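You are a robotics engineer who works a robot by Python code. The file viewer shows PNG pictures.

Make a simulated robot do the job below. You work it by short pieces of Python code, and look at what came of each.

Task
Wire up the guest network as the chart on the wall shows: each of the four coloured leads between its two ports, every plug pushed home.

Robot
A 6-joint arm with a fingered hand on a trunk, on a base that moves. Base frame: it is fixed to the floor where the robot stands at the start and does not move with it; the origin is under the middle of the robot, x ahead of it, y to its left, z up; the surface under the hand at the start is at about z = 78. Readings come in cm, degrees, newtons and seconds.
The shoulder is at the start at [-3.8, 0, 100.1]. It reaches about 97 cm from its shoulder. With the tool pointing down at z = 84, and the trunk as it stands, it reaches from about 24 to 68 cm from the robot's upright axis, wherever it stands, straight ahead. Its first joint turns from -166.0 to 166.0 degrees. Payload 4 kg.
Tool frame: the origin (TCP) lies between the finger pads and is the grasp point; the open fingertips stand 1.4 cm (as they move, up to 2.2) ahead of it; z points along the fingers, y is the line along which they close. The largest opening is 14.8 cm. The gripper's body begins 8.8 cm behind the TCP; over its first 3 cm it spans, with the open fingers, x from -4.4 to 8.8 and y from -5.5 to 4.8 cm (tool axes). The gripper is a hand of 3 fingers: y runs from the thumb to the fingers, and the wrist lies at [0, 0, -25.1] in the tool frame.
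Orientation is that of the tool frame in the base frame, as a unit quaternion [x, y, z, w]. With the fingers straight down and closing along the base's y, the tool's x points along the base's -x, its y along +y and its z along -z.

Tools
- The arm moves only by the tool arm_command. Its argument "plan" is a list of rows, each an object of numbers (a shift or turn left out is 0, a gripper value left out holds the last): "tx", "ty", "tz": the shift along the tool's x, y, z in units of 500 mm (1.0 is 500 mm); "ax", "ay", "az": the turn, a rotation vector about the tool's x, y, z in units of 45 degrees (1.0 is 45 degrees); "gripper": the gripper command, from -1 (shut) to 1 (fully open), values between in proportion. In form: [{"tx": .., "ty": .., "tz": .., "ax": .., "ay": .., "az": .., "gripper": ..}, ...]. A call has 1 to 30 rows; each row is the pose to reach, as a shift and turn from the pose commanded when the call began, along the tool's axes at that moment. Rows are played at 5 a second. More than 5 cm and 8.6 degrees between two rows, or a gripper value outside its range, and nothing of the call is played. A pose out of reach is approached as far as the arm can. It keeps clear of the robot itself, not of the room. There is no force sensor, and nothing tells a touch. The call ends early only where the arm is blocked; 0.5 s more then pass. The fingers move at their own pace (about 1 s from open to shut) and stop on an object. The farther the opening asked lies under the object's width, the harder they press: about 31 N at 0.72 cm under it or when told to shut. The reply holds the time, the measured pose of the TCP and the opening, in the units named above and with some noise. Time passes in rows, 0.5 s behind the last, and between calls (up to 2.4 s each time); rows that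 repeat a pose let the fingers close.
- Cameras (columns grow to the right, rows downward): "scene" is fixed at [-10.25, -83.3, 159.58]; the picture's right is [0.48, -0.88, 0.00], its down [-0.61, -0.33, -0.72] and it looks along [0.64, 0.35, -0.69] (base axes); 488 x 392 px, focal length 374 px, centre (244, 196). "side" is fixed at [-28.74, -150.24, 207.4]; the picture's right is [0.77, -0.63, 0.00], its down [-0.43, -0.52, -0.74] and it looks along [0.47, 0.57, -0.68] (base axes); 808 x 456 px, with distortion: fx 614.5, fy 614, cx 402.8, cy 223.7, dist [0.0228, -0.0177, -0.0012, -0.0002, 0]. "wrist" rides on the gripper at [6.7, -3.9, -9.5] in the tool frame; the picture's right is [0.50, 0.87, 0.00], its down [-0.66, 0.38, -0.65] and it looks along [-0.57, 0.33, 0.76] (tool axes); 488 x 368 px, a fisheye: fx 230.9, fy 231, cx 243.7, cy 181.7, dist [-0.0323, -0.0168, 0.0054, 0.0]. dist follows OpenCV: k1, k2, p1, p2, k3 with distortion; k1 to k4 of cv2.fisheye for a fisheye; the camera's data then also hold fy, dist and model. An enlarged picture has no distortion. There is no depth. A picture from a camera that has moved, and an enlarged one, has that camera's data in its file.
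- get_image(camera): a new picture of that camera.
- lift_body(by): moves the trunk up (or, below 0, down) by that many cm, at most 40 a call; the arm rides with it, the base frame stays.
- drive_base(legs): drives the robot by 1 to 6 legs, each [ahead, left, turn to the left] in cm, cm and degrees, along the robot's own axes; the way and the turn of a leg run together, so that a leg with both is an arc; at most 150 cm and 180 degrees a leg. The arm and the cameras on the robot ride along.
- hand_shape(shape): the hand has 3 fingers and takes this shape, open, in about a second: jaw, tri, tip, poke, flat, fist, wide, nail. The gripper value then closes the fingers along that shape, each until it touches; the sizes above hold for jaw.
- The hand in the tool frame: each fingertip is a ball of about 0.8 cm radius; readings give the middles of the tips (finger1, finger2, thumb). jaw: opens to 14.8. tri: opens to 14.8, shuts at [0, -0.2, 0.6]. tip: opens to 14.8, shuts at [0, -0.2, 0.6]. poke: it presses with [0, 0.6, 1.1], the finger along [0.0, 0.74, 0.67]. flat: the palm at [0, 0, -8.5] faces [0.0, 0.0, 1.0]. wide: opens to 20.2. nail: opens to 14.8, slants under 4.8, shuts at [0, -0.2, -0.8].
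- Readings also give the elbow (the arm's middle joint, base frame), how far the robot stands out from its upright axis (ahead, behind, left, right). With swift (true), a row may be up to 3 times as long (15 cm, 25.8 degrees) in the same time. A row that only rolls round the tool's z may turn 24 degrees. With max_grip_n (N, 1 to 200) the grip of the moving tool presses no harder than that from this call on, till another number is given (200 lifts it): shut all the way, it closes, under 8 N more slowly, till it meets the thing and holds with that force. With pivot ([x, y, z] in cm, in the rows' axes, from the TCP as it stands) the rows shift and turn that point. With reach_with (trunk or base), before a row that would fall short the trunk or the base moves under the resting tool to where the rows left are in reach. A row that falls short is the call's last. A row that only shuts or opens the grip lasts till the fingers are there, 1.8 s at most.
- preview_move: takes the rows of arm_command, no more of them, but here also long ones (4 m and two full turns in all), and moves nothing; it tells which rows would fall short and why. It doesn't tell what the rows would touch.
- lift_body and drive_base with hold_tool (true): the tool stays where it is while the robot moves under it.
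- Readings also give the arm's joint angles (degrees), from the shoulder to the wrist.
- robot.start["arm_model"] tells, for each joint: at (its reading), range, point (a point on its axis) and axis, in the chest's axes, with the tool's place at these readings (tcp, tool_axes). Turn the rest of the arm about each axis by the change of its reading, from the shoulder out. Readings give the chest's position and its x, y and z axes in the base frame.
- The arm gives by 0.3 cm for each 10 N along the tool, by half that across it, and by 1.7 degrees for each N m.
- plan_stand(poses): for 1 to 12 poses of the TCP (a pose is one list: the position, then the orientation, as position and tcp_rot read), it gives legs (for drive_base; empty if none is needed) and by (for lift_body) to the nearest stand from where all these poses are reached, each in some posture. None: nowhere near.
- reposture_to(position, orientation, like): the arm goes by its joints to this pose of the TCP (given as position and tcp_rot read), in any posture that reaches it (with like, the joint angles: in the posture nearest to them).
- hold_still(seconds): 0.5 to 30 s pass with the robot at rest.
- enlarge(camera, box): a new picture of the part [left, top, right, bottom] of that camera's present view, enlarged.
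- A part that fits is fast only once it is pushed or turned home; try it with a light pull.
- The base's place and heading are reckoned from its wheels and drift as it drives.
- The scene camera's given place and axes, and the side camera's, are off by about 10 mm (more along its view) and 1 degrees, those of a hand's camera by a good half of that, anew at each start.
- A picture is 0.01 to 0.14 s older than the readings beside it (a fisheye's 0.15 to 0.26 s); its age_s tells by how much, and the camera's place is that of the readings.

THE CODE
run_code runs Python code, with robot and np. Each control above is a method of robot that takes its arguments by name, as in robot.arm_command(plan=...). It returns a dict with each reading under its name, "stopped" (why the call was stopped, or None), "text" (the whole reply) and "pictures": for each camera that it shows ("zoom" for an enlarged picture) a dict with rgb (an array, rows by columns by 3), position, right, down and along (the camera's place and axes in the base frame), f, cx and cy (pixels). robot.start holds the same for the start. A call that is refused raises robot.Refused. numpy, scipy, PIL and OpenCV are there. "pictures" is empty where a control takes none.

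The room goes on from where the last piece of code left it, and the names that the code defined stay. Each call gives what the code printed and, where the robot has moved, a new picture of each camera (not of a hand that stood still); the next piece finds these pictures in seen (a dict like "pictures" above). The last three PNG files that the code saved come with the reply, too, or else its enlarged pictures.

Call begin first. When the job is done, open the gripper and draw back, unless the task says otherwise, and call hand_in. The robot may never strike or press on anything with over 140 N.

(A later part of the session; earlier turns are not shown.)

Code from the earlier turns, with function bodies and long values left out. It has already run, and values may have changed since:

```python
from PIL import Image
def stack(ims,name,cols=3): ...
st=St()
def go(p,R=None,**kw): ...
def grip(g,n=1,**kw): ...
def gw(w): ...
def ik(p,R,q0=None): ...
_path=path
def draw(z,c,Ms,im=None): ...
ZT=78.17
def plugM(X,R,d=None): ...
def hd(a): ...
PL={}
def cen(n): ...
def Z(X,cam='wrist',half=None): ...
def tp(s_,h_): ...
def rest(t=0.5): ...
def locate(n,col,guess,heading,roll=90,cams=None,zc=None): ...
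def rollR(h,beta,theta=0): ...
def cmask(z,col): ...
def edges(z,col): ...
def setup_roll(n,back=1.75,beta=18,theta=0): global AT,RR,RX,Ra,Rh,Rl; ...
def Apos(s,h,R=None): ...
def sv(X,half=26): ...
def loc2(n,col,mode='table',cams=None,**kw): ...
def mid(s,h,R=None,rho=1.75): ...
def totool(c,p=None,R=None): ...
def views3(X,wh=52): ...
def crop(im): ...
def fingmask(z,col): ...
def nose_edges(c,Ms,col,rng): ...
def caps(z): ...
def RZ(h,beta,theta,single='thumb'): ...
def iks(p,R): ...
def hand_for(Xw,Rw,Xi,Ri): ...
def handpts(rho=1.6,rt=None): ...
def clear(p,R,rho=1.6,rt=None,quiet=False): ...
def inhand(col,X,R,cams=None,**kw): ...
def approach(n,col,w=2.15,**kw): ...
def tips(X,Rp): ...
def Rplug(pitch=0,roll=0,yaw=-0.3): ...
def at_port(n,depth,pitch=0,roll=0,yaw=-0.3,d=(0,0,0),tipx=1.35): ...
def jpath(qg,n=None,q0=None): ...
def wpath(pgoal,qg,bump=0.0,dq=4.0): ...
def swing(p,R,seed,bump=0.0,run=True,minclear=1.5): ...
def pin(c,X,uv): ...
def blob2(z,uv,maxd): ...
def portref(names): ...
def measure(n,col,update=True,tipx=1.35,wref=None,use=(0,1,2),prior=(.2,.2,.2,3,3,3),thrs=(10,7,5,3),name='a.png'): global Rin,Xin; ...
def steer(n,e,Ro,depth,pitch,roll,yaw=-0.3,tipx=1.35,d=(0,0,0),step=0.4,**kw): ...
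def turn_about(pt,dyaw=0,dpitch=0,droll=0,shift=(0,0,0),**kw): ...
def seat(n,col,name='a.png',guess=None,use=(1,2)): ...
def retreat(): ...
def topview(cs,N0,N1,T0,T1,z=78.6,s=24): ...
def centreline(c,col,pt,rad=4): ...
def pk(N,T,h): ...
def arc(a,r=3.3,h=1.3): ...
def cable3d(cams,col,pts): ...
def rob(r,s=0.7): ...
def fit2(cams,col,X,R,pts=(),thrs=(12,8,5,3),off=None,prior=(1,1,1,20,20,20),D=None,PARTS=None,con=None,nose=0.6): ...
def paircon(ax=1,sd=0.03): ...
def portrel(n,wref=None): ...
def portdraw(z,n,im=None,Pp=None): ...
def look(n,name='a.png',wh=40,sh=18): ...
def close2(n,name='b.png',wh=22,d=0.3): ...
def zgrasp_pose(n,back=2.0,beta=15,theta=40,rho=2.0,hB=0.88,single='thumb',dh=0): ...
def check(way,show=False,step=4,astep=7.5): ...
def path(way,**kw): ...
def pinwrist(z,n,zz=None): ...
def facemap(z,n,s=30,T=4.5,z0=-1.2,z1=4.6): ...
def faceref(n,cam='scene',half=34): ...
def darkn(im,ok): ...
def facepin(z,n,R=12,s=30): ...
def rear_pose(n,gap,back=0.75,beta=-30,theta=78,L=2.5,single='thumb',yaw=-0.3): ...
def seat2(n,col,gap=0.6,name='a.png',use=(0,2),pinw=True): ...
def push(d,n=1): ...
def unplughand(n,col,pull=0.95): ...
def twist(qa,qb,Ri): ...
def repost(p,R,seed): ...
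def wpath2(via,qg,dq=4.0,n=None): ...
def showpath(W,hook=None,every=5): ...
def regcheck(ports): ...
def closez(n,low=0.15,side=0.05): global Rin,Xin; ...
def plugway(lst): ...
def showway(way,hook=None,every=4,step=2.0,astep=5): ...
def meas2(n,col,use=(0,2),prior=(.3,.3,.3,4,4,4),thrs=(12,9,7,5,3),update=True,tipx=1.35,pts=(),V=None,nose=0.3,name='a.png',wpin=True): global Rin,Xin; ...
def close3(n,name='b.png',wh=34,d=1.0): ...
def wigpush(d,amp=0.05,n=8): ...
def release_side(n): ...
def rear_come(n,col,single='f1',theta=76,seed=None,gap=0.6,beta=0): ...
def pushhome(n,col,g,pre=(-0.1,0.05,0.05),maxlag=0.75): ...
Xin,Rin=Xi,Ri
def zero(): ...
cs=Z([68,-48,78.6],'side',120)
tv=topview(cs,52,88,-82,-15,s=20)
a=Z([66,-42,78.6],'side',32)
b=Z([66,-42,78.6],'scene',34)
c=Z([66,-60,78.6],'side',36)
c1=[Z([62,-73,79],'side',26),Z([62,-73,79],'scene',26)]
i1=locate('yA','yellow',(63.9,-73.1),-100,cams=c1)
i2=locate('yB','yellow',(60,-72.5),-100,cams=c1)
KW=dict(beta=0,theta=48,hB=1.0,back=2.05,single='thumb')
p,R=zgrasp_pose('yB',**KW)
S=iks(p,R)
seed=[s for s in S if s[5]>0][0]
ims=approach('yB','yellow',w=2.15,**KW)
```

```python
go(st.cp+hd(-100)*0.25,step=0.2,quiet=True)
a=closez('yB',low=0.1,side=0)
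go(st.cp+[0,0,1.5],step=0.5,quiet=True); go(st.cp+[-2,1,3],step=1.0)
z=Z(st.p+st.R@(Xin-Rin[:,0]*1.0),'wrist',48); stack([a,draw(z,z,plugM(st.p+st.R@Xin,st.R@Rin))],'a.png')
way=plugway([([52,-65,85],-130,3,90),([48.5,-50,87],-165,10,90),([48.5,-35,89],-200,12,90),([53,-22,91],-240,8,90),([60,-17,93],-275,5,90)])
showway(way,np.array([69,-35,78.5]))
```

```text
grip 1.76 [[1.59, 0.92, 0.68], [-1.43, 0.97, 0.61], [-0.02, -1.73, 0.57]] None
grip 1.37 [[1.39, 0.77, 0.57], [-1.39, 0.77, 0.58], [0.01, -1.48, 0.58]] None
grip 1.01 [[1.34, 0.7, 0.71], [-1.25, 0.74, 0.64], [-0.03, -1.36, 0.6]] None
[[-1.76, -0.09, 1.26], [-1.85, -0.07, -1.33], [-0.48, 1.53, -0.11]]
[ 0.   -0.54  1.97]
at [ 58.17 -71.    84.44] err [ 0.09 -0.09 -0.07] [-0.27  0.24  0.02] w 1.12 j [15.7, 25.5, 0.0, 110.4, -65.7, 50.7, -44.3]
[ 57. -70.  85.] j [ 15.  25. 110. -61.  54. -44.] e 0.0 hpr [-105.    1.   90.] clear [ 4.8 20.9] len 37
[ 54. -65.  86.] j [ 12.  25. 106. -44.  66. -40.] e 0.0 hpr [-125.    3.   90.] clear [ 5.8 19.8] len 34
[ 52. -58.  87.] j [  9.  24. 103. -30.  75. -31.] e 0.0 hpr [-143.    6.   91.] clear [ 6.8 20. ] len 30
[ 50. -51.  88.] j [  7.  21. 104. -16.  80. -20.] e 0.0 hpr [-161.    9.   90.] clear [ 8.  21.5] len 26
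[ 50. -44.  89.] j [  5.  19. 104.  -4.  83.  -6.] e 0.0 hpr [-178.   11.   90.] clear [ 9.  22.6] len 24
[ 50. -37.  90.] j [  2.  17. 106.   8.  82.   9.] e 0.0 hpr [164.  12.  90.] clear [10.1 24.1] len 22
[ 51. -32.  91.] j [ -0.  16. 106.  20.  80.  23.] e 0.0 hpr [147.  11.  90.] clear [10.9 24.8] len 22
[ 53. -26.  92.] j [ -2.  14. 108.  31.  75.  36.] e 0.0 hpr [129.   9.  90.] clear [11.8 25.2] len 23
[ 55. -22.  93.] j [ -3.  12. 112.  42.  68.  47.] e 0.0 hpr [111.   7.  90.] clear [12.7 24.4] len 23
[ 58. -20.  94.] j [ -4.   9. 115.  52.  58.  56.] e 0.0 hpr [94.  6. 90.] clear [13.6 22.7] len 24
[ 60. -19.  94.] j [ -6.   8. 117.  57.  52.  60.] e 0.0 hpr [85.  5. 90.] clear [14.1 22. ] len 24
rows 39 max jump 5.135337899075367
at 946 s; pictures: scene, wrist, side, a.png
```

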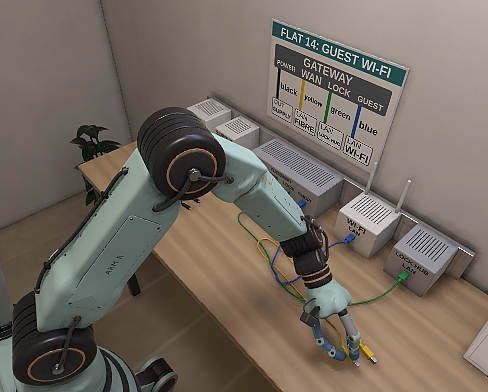

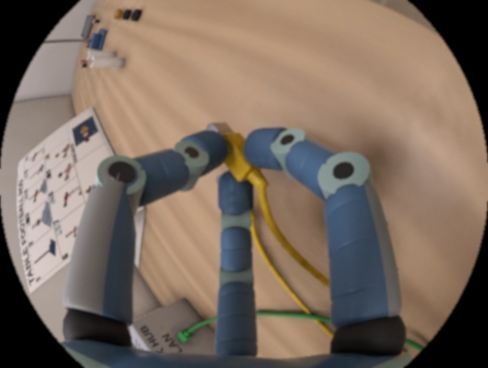

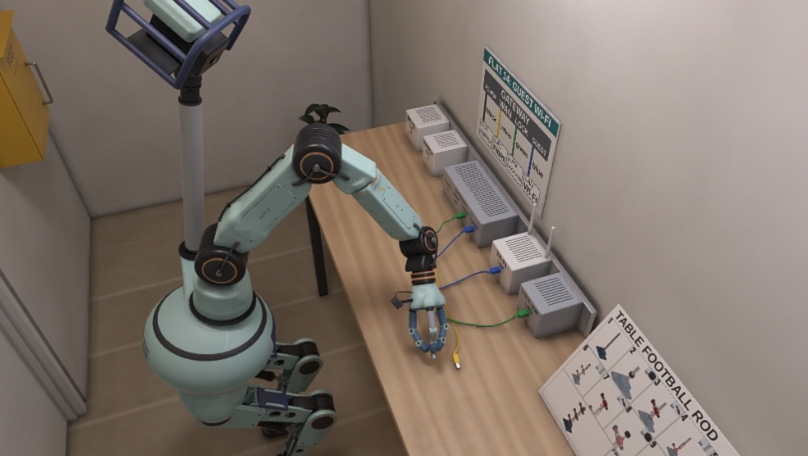

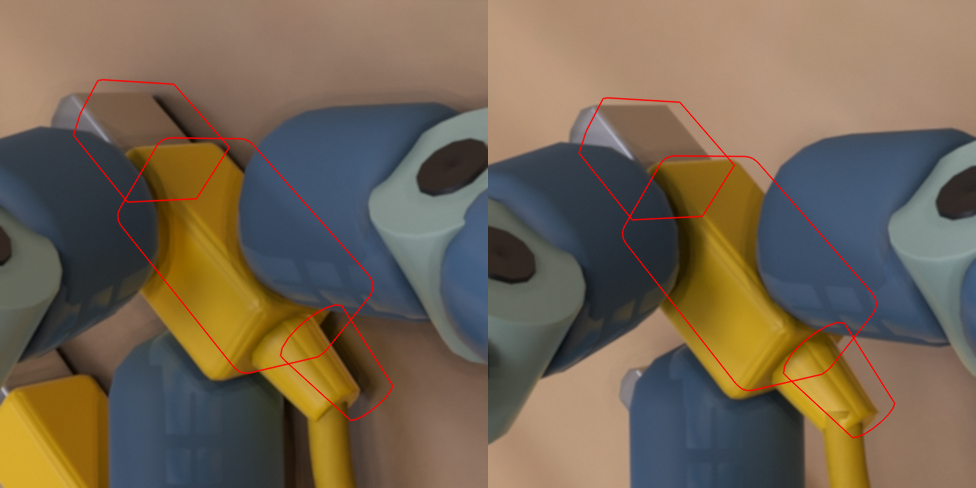

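```python
grip(gw(0.7),3,max_grip_n=4)
path(way[:3],step=1.4,astep=4); print(st.r['fingertips'])
```

```text
grip 0.97 [[1.39, 0.55, 0.64], [-1.16, 0.56, 0.66], [0.06, -0.99, 0.5]] None
at [ 50.09 -35.48  90.04] err [ 0.08  0.07 -0.23] [-0.15  0.4   0.4 ] w 1.1 j [0.6, 16.3, 0.0, 106.7, 10.7, 81.2, 13.0]
[[1.39, 0.55, 0.64], [-1.16, 0.56, 0.66], [0.0, -0.88, 0.41]]
at 953 s; pictures: scene, wrist, side
```

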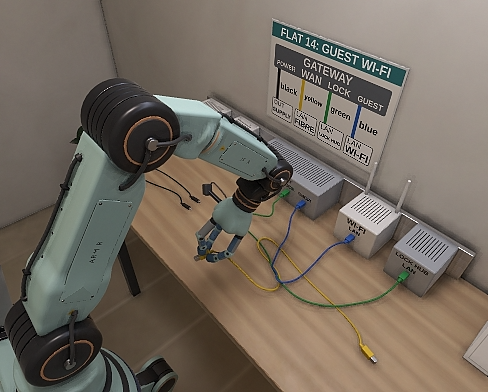

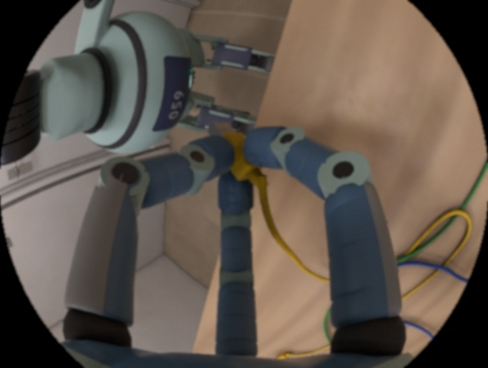

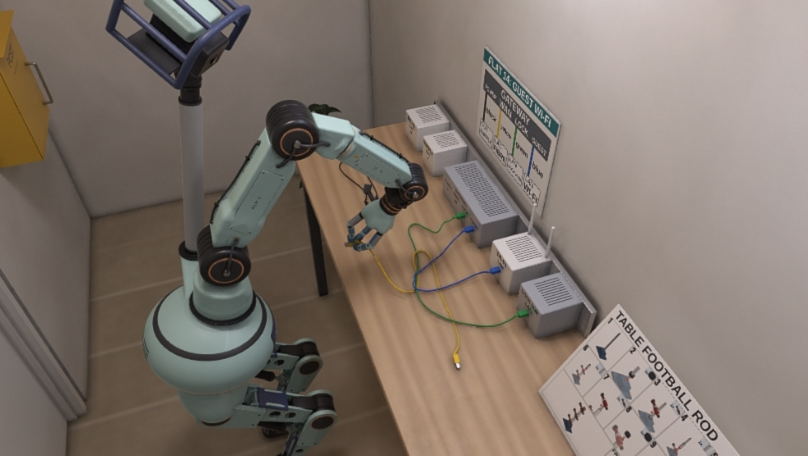

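```python
path(way[3:],step=1.4,astep=4); print(st.r['fingertips'])
a=sv([64,-40,79],60)
p1,R1=at_port('WAN',-12,8,5,yaw=0,d=(0,0,6)); qg,e=ik(p1,R1,[-34,37,0,115,66,-81,68]); print(p1,qg,e)
W=wpath2([[65,-19,94],p1],qg,dq=3); showpath(W,np.array([69,-35,78.5]),5)
z=Z(st.p+st.R@(Xin-Rin[:,0]*1.0),'wrist',48); stack([a,draw(z,z,plugM(st.p+st.R@Xin,st.R@Rin))],'a.png')
```

```text
at [ 59.6  -18.68  93.66] err [-0.25  0.06 -0.4 ] [0.01 0.   0.24] w 1.14 j [-6.0, 7.7, 0.0, 117.3, 57.0, 52.1, 59.6]
[[1.39, 0.55, 0.64], [-1.16, 0.56, 0.66], [0.0, -0.88, 0.41]]
[ 70.6  -21.54  91.05] [-43.99  38.01   0.   104.24  86.2  -86.06  58.03] 9.42296595884773e-07
[ 60. -19.  94.] j [ -7.   6.   0. 118.  58.  49.  60.] plug hpr [83.  6. 88.] clear [14.1 22. ] len 24
[ 61. -19.  94.] j [-11.   2.   0. 123.  61.  34.  59.] plug hpr [75. 10. 79.] clear [14.  22.1] len 24
[ 62. -19.  94.] j [-16.  -1.   0. 127.  64.  20.  59.] plug hpr [68. 12. 71.] clear [14.  21.5] len 24
[ 63. -19.  94.] j [-22.  -1.   0. 129.  67.   5.  59.] plug hpr [60. 14. 63.] clear [13.8 20.8] len 23
[ 64. -19.  94.] j [-28.  -0.   0. 130.  70. -10.  59.] plug hpr [52. 16. 55.] clear [13.6 19.9] len 23
[ 66. -19.  94.] j [-33.   3.   0. 129.  73. -24.  59.] plug hpr [44. 17. 47.] clear [13.1 18.9] len 22
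[ 67. -20.  93.] j [-38.   9.   0. 127.  76. -39.  59.] plug hpr [35. 18. 38.] clear [12.4 17.8] len 21
[ 68. -20.  93.] j [-42.  16.   0. 123.  79. -54.  58.] plug hpr [25. 17. 27.] clear [11.6 16.3] len 21
[ 69. -21.  92.] j [-44.  25.   0. 116.  82. -68.  58.] plug hpr [14. 15. 17.] clear [10.4 14.7] len 20
[ 70. -21.  91.] j [-44.  36.   0. 107.  86. -83.  58.] plug hpr [ 2. 10.  7.] clear [ 8.8 13.2] len 19
[ 71. -22.  91.] j [-44.  38.   0. 104.  86. -86.  58.] plug hpr [0. 8. 5.] clear [ 8.5 12.9] len 18
at 958 s; pictures: scene, wrist, side, a.png
```

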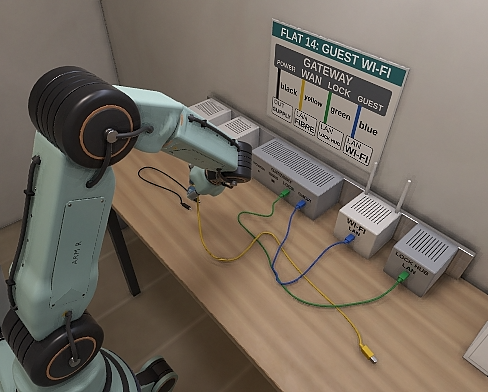

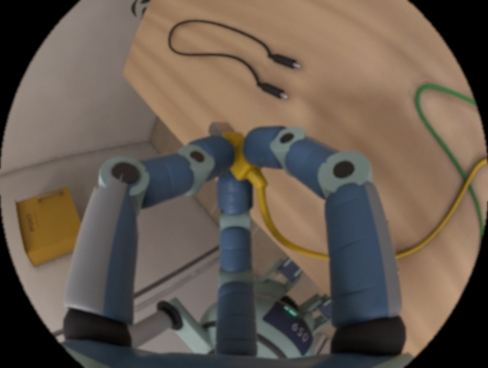

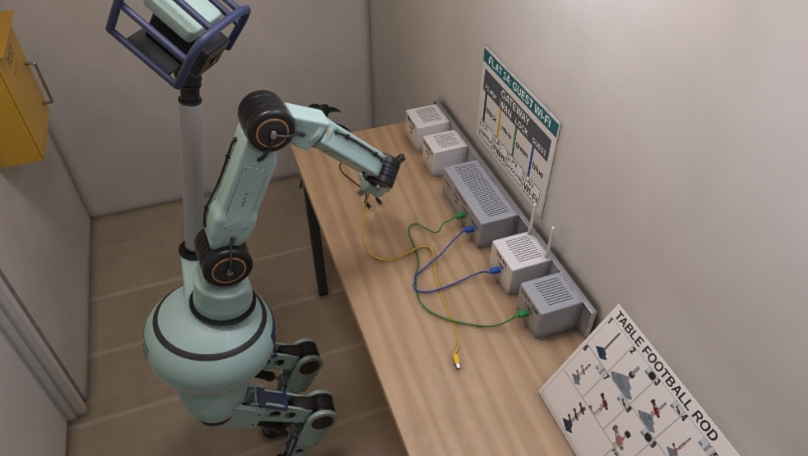

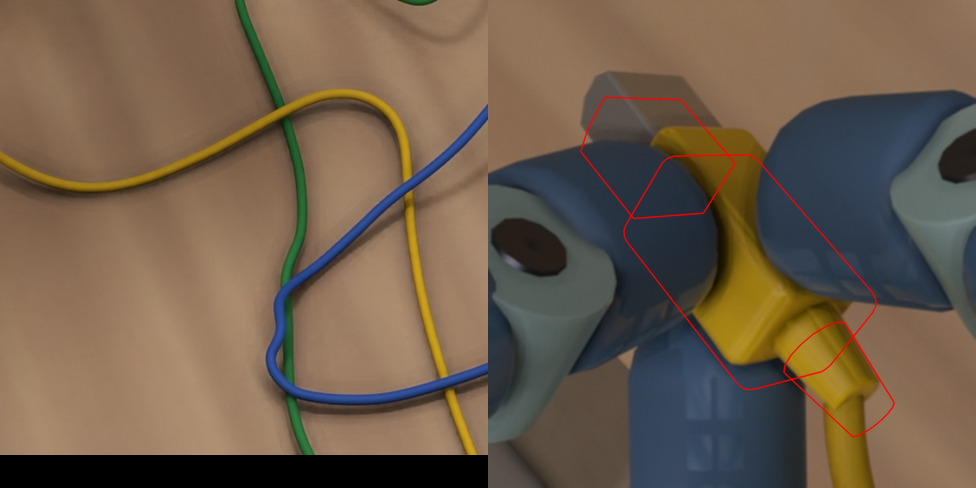

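```python
_path([w[:2] for w in W],step=4.5,astep=8); print(st.r['fingertips'])
Xg=Xin+Rin[:,0]*0.45
V=views3(st.p+st.R@(Xg-Rin[:,0]*1.0),50)
Xi,Ri,ims=inhand('yellow',Xg,Rin,[totool(z) for z in V],off=[.02,.2,.2],thrs=(24,18,12,9,7,5,3),prior=(.3,.3,.3,6,6,6),nose=0.3); stack(ims,'b.png'); print(fit2.off)
```

```text
at [ 70.4  -21.79  90.83] err [-0.2  -0.25 -0.22] [-0.05  0.16  0.15] w 1.14 j [-44.0, 38.1, 0.0, 104.8, 86.0, -86.0, 58.4]
[[1.13, 0.64, 0.65], [-1.21, 0.55, 0.59], [0.0, -0.88, 0.41]]
in hand [-0.04 -0.72  2.57] world [ 72.76 -22.94  90.34] [-3.14  5.21  6.48] sd [0.04 0.03 0.06 0.43 0.85 0.99]
  tips in plug frame [[-2.28, 0.18, 1.3], [-2.41, 0.2, -1.04], [-1.59, 1.47, 0.08]]
[[ 0.   -0.   -0.  ]
 [-0.14  0.16  0.11]
 [-0.    0.04  0.19]]
at 969 s; pictures: scene, wrist, side, b.png
```

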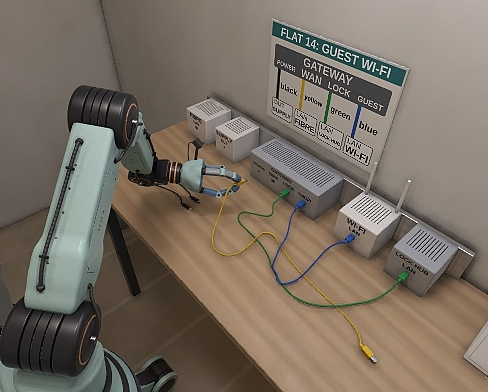

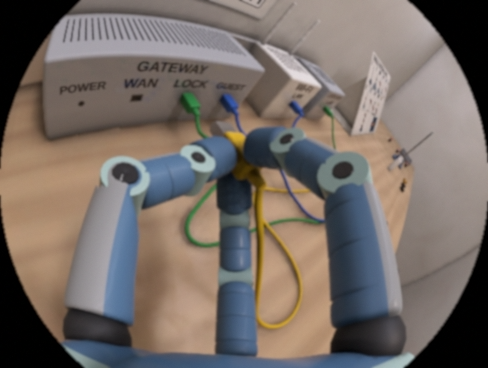

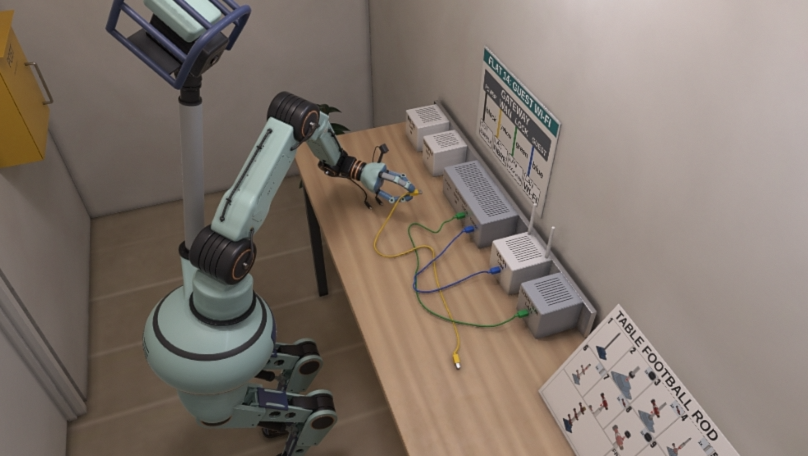

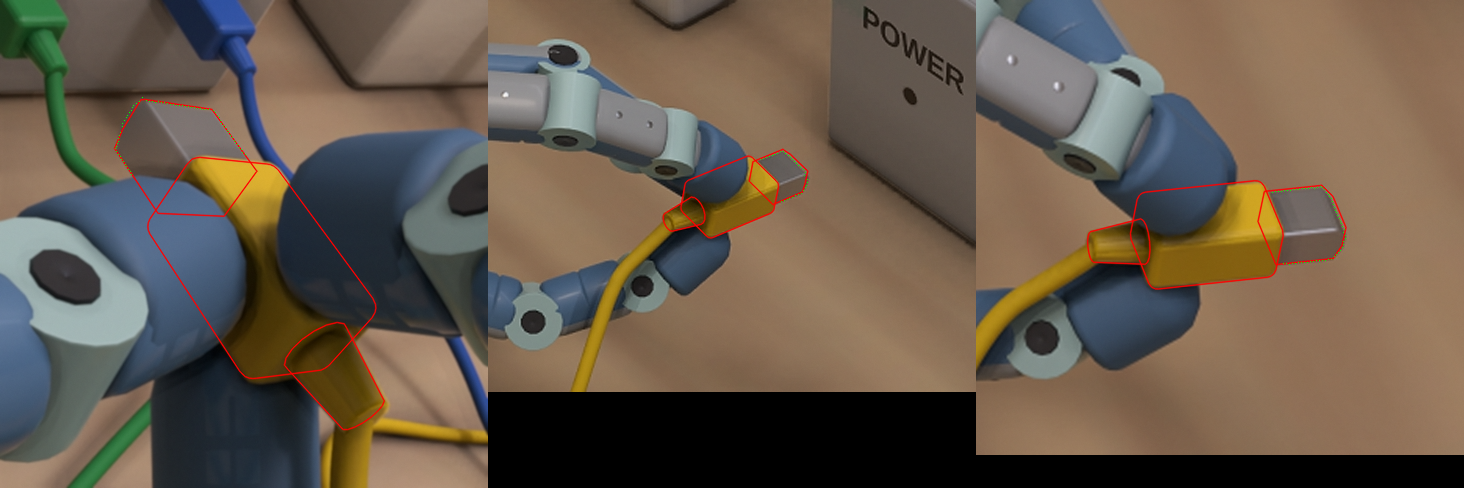

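```python
Xin,Rin=Xi,Ri
p,R=at_port('WAN',-2,7,3,d=(0,0,0.6)); clear(p,R,1.3); clear(*at_port('WAN',0.3,6,2),1.3); print((p+R@[0,0,-25.1]))
go(p+[-1,0,2],R,step=1.0,astep=3,quiet=True); go(p,R,step=0.6); rest()
e,Ro=meas2('WAN','yellow',use=(0,1,2),thrs=(16,12,9,7,5,3),name='b.png')
steer('WAN',e,Ro,-0.9,6,2,yaw=-0.3); rest()
e,Ro=meas2('WAN','yellow',use=(0,1,2),prior=(.2,.2,.2,2,2,2))
Image.fromarray(sv(st.p+st.R@[0,0,-16],75)).save('c.png')
```

```text
table: [('f2pip', np.float64(2.05)), ('f2mid', np.float64(2.76)), ('f2lobe', np.float64(2.91)), ('f2dip', np.float64(3.13))] boxes: [('thtip', np.float64(3.67)), ('thdip', np.float64(3.86)), ('thmid', np.float64(4.55))]
table: [('f2pip', np.float64(0.99)), ('f2lobe', np.float64(1.71)), ('f2mid', np.float64(1.73)), ('f2dip', np.float64(2.14))] boxes: [('thtip', np.float64(1.4)), ('thdip', np.float64(1.59)), ('thmid', np.float64(2.29))]
[60.7  -5.65 88.15]
at [ 79.88 -21.41  84.09] err [-0.01 -0.03 -0.28] [0.12 0.1  0.41] w 1.15 j [-36.8, 51.2, 0.0, 88.0, 78.1, -80.0, 51.5]
rest [ 79.91 -21.4   84.07] fk [ 79.76 -21.39  84.13] cmd [ 79.89 -21.38  84.37]
facepin 0.93 [0.04 0.01 0.04]
tip-port [-2.05  0.01  0.77] hpr [-2.2   8.27  1.2 ] sd [0.02 0.03 0.03 1.48 0.49 0.6 ] moved [-0.09 -0.    0.25] off [0.02 0.01 0.01]
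at [ 80.98 -21.37  83.36] err [-0.02  0.13 -0.2 ] [-0.14  0.09  0.19] w 1.05 j [-35.9, 52.9, 0.0, 87.2, 74.6, -79.9, 54.5]
rest [ 80.96 -21.35  83.35] fk [ 80.82 -21.34  83.36] cmd [ 81.   -21.5   83.56]
facepin 0.90 [ 0.11  0.14 -0.03]
tip-port [-0.98  0.14  0.06] hpr [-0.34  6.18  2.31] sd [0.02 0.03 0.03 1.31 0.48 0.6 ] moved [-0.03 -0.02 -0.13] off [0.02 0.01 0.  ]
at 974 s; pictures: scene, wrist, side, b.png, a.png, c.png
```

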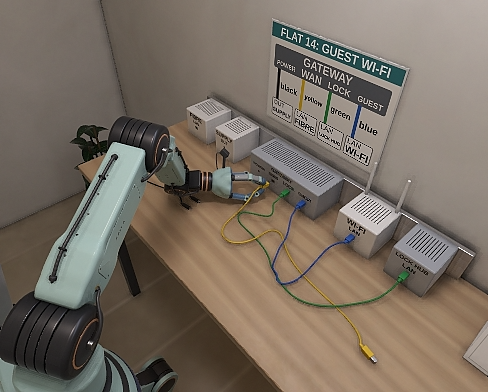

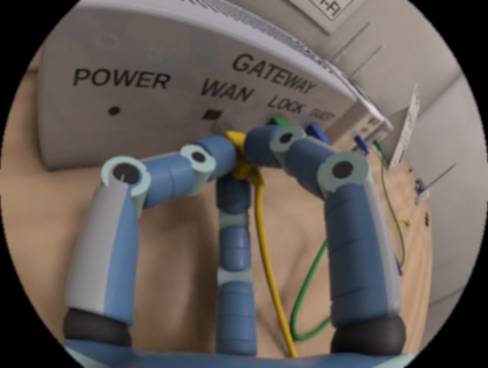

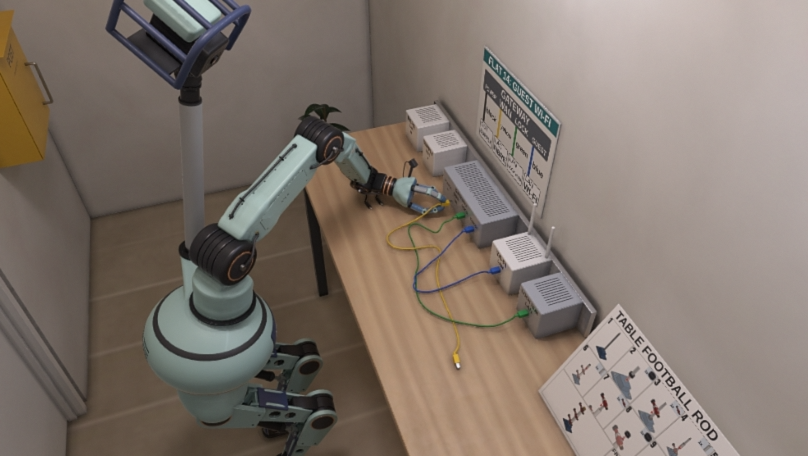

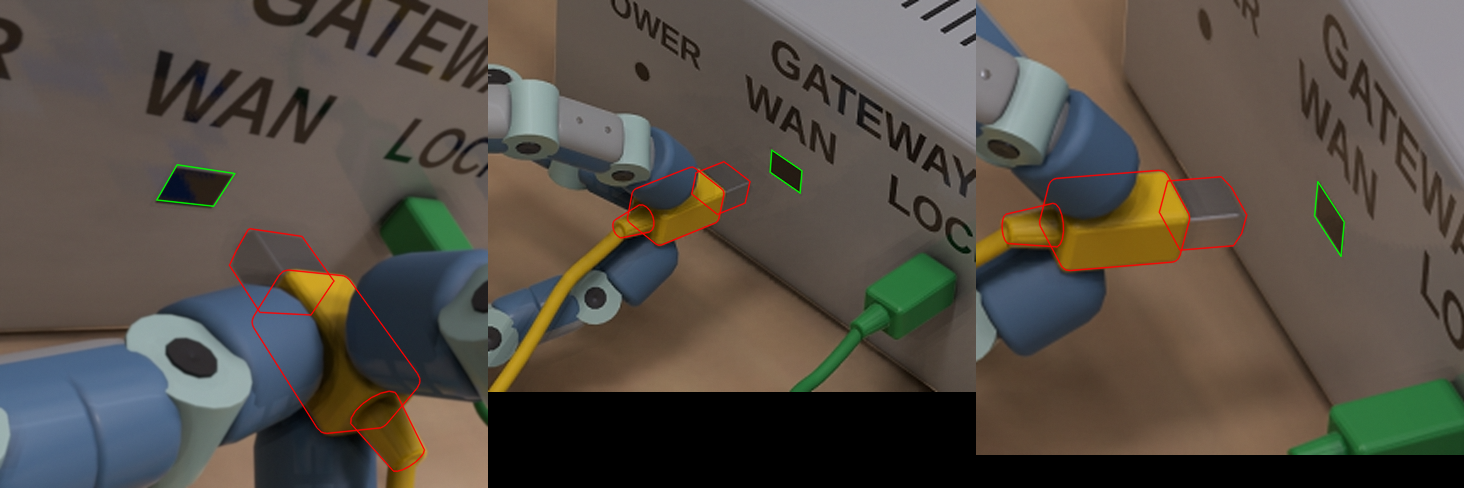

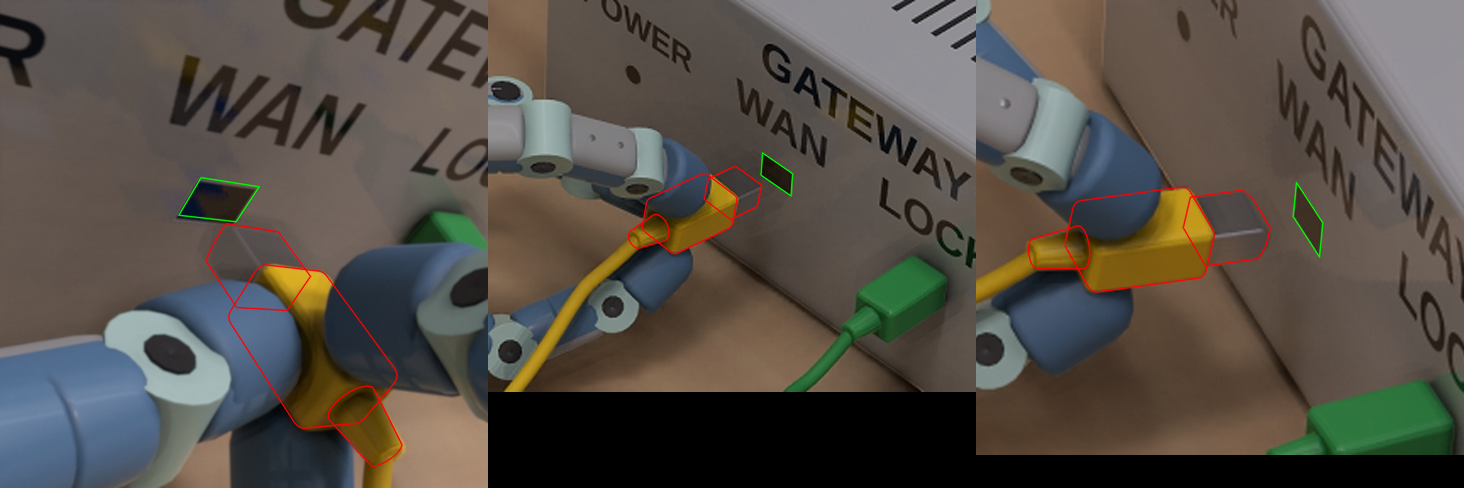

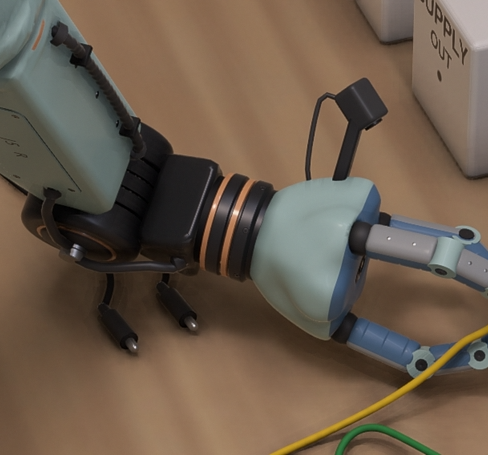

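```python
steer('WAN',e,Ro,-0.2,5,1.5,yaw=-0.3,step=0.2); 
e,Ro=meas2('WAN','yellow',use=(0,1,2),prior=(.2,.2,.2,2,2,2))
```

```text
at [ 81.73 -21.48  83.06] err [-0.05  0.17 -0.36] [ 0.05 -0.03  0.06] w 1.03 j [-35.3, 54.4, 0.0, 85.6, 73.3, -80.7, 54.9]
facepin 0.92 [0.04 0.03 0.01]
tip-port [-0.26 -0.13 -0.06] hpr [-1.08  4.16  1.44] sd [0.02 0.03 0.03 1.29 0.44 0.52] moved [-0.05 -0.14  0.07] off [0.05 0.02 0.01]
at 976 s; pictures: scene, wrist, side, a.png
```

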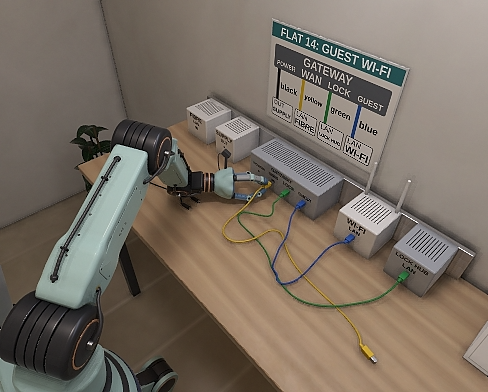

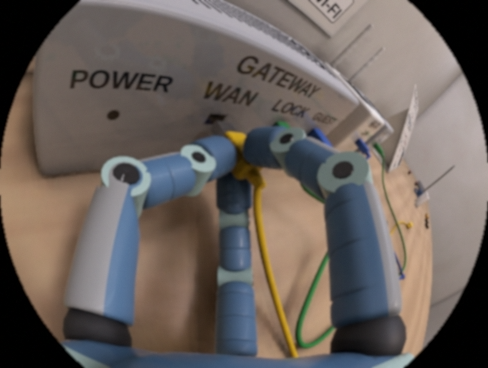

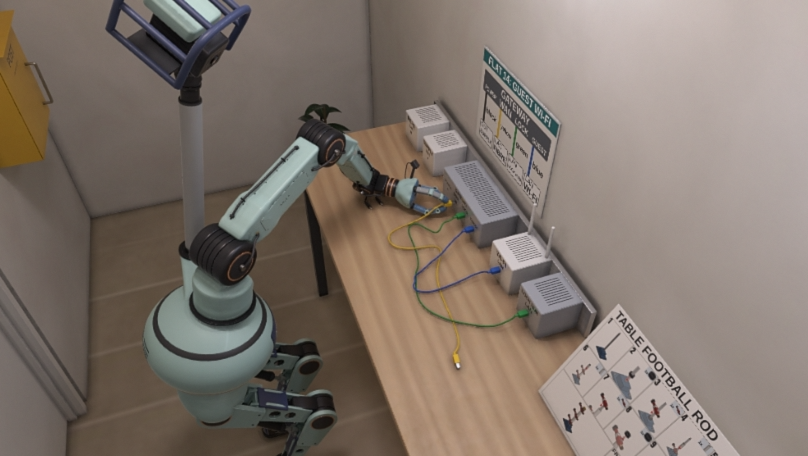

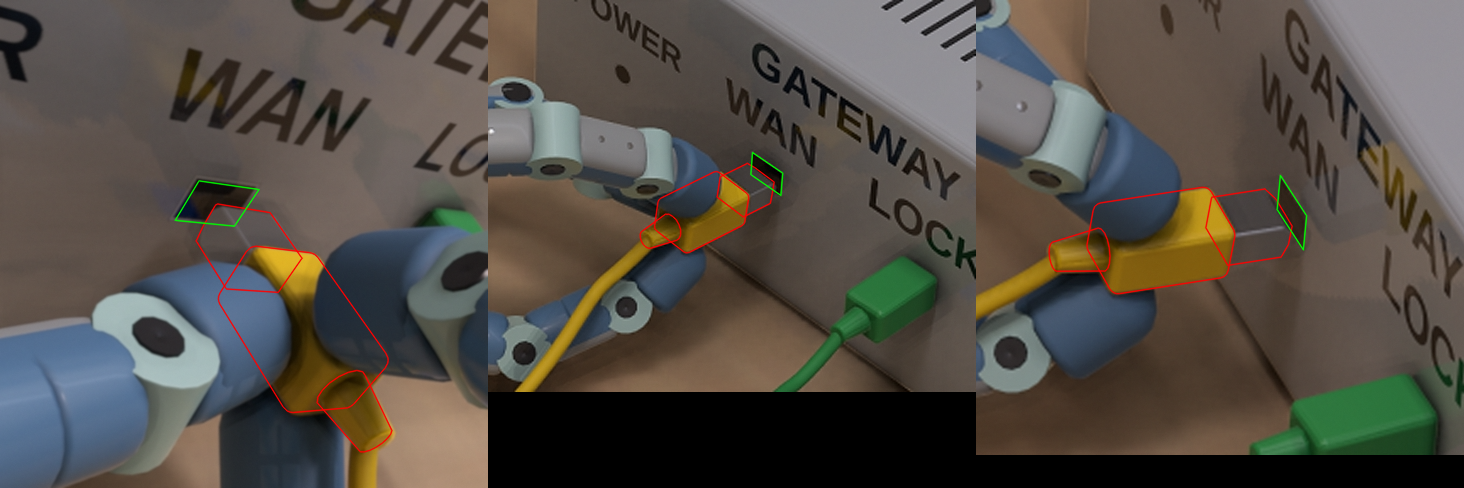

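```python
go(st.cp+[0.2,0.13,0.04],step=0.12,quiet=True); go(st.cp+[0.38,0,0],step=0.1,quiet=True)
go(st.cp+[0.02,0,-0.17],step=0.1); print(st.r['fingertips'])
g=seat2('WAN','yellow',1.0,use=(0,1,2)); print(tips(*seat2.pose)); close3('WAN')
```

```text
at [ 82.37 -21.58  83.11] err [-0.   -0.06 -0.18] [-0.03 -0.1   0.17] w 1.02 j [-35.0, 54.9, 0.0, 84.1, 73.2, -80.3, 54.1]
[[1.23, 0.6, 0.59], [-1.17, 0.68, 0.65], [-0.07, -0.81, 0.44]]
facepin 0.91 [ 0.02 -0.13  0.2 ]
WAN gap 1.05 hpr [1.66 3.58 1.13] off [[0.0, 0.01, 0.01], [-0.01, -0.0, -0.01], [0.01, -0.01, -0.0]]
[[-2.02, 0.09, 1.23], [-2.16, -0.02, -1.16], [-1.34, 1.28, -0.11]]
at 978 s; pictures: scene, wrist, side, a.png, b.png
```

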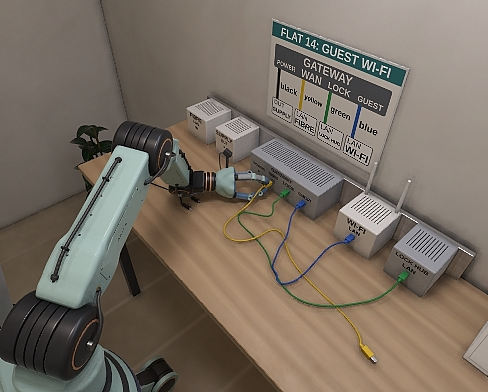

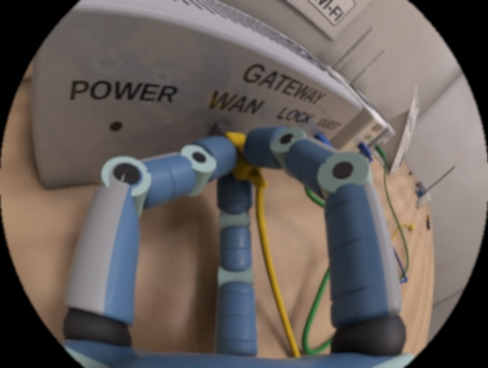

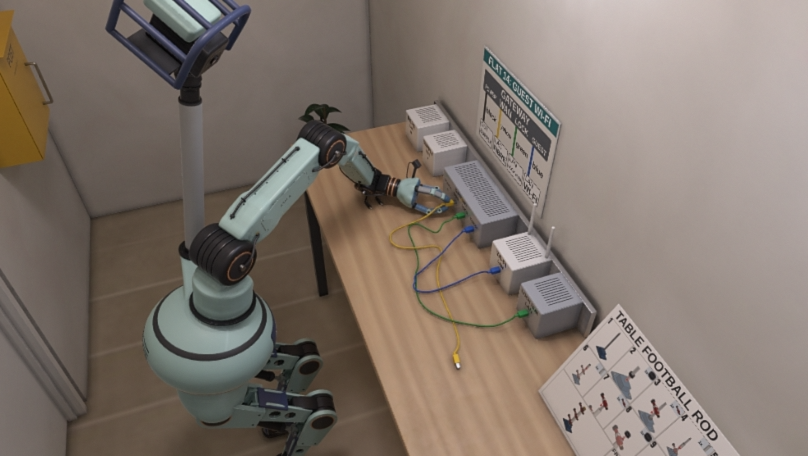

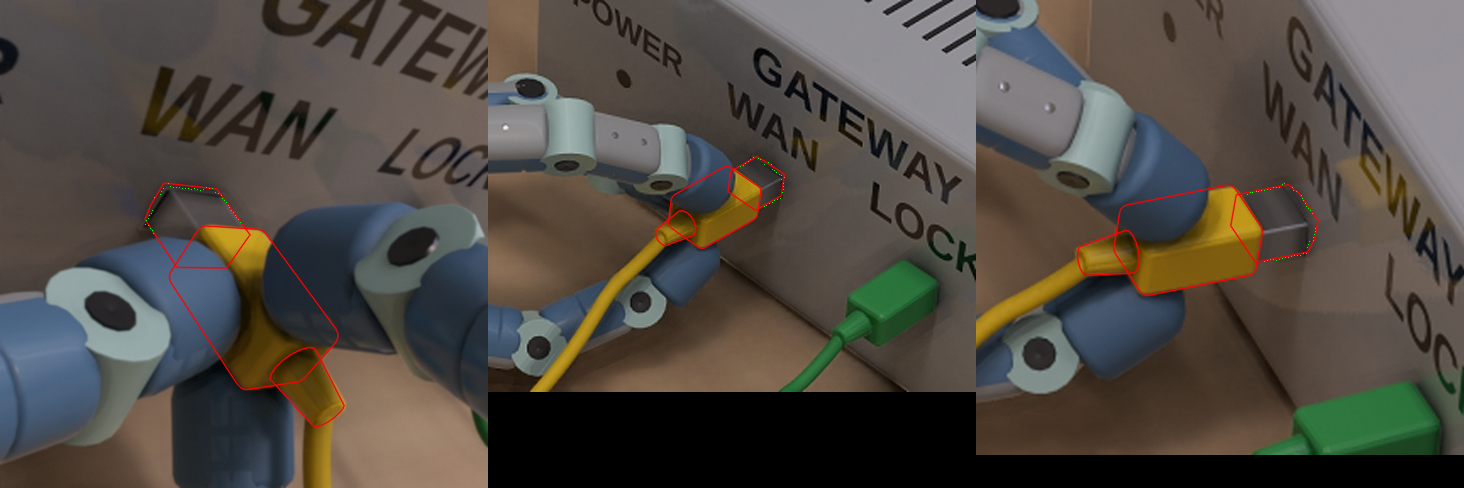

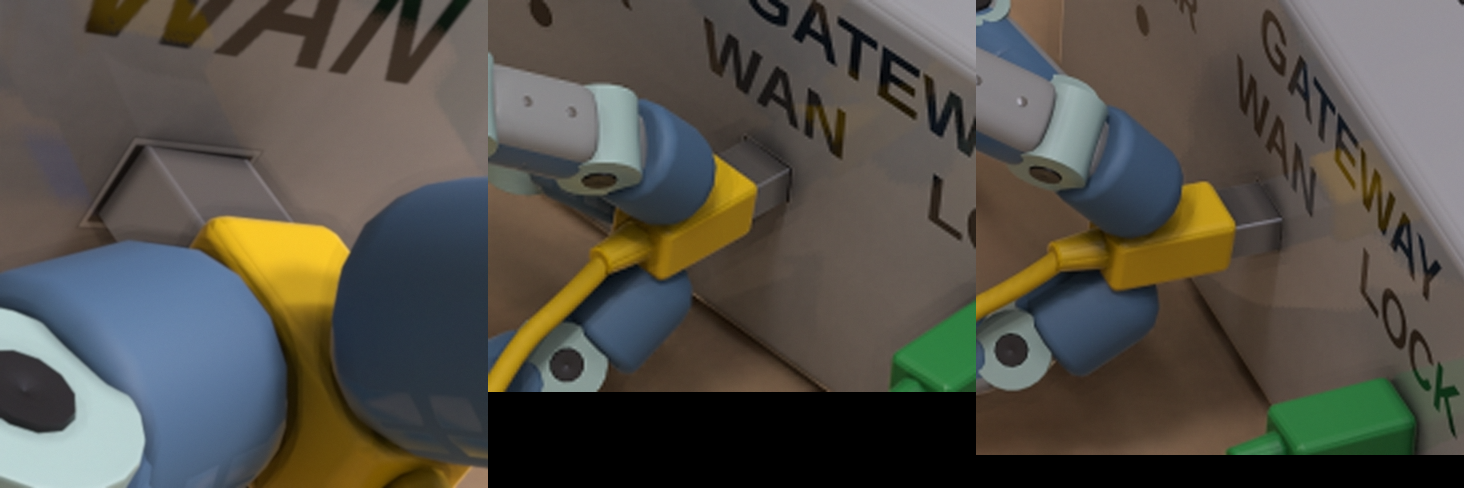

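```python
go(st.cp+[0.0,0.08,-0.15],step=0.1,quiet=True)
grip(gw(0.6),2,max_grip_n=6)
wigpush(0.55,0.04)
g=seat2('WAN','yellow',0.7,use=(0,1,2)); print(tips(*seat2.pose))
```

```text
grip 0.98 [[1.24, 0.73, 0.63], [-1.27, 0.47, 0.57], [0.0, -0.61, 0.42]] None
at [ 82.73 -21.25  82.96] err [-0.2   0.18 -0.18] [-0.12 -0.09  0.11] w 1.02 j [-34.9, 55.6, 0.0, 82.7, 73.3, -80.0, 53.4]
[[1.24, 0.73, 0.63], [-1.19, 0.63, 0.59], [-0.07, -0.7, 0.31]]
facepin 0.86 [0.15 0.1  0.04]
WAN gap 0.71 hpr [-1.05 -0.42 -0.07] off [[0.05, 0.01, 0.06], [-0.01, -0.0, -0.01], [-0.01, -0.01, -0.02]]
[[-1.97, 0.12, 1.33], [-2.25, 0.24, -1.09], [-1.56, 1.48, -0.03]]
at 982 s; pictures: scene, wrist, side, a.png
```

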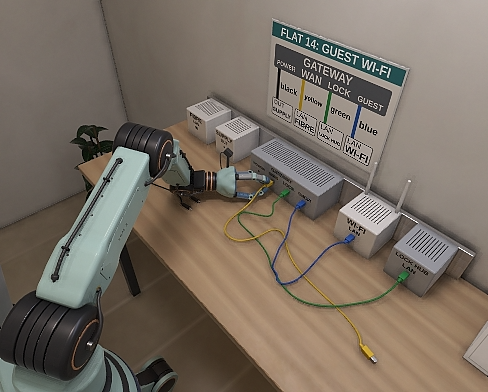

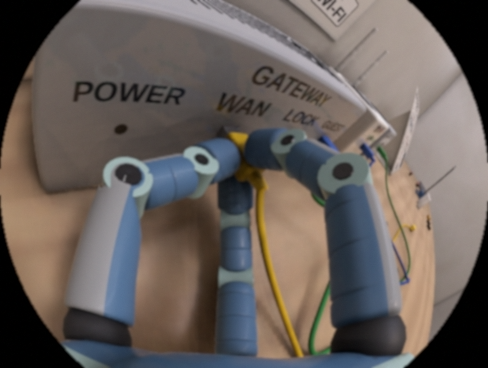

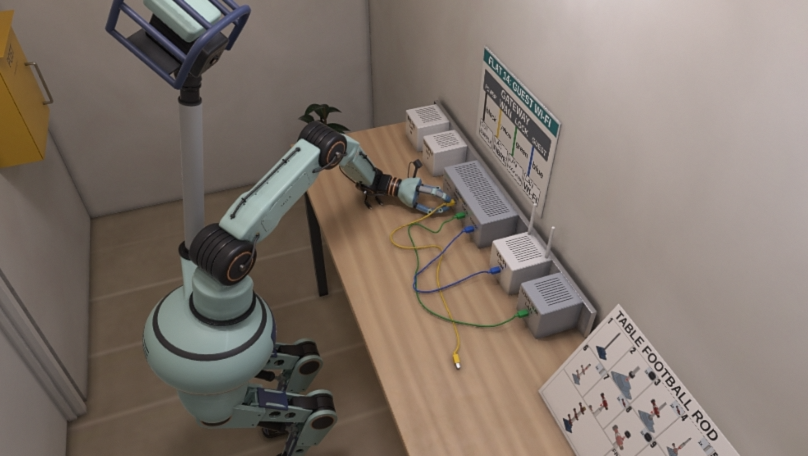

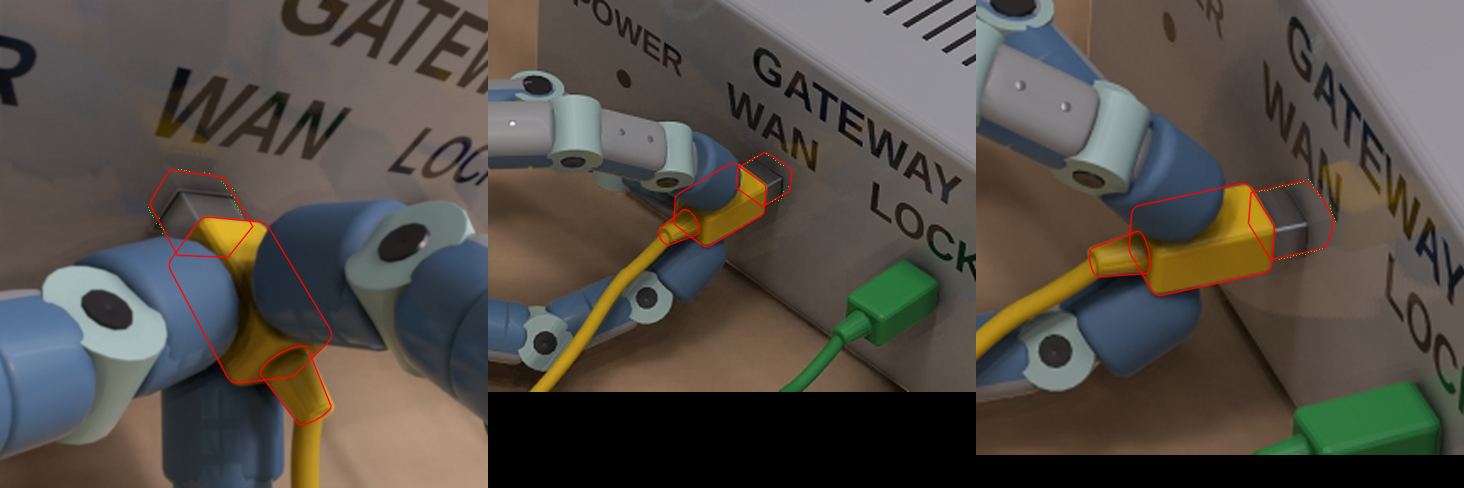

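```python
wigpush(0.2,0.03,4)
release_side('WAN'); zero()
g=seat2('WAN','yellow',0.6,use=(1,2),name='b.png')
g,c=rear_come('WAN','yellow',gap=g)
```

```text
at [ 82.77 -21.27  82.95] err [-0.36  0.17 -0.19] [-0.03 -0.1   0.17] w 1.04 j [-34.8, 55.8, 0.0, 82.4, 73.3, -80.0, 53.2]
[[1.24, 0.73, 0.63], [-1.19, 0.63, 0.59], [-0.07, -0.7, 0.31]]
grip 1.88 [[1.46, 0.77, 0.55], [-1.58, 0.8, 0.6], [0.06, -1.74, 0.6]] None
grip 2.29 [[1.7, 0.87, 0.57], [-1.59, 0.94, 0.58], [0.02, -1.91, 0.66]] None
grip 2.7 [[1.93, 1.05, 0.58], [-1.77, 1.06, 0.58], [0.05, -2.16, 0.61]] None
at [ 75.6  -18.24  95.25] err [-0.17  0.   -0.11] [-0.29 -0.03  0.18] w 2.72 j [-43.3, 36.7, 0.0, 96.5, 82.7, -82.1, 43.8]
WAN gap 0.60 hpr [-2.6   1.23 -2.56] off [[-0.01, 0.0, -0.01], [0.01, -0.01, -0.0]]
table: [('f2pip', np.float64(2.32)), ('thpip', np.float64(2.32)), ('f2dip', np.float64(2.33)), ('thdip', np.float64(2.33))] boxes: [('f1tip', np.float64(2.66)), ('thtip', np.float64(3.46)), ('f2tip', np.float64(3.46))]
at [ 81.34 -22.39  82.68] err [ 0.3   0.05 -0.32] [ 0.46 -0.   -0.01] w 2.77 j [-22.7, 40.0, 0.0, 113.6, 25.1, -63.0, 49.4]
rest [ 81.33 -22.38  82.67] fk [ 81.25 -22.4   82.76] cmd [ 81.04 -22.43  83.  ]
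facepin 0.80 [0.07 0.12 0.02]
WAN gap 0.60 hpr [-4.05  1.03 -1.71] off [[-0.0, 0.03, 0.01], [0.0, -0.01, -0.01]]
tip centre in plug frame [-3.04 -0.07 -0.39]
at 998 s; pictures: scene, wrist, side, b.png, a.png
```

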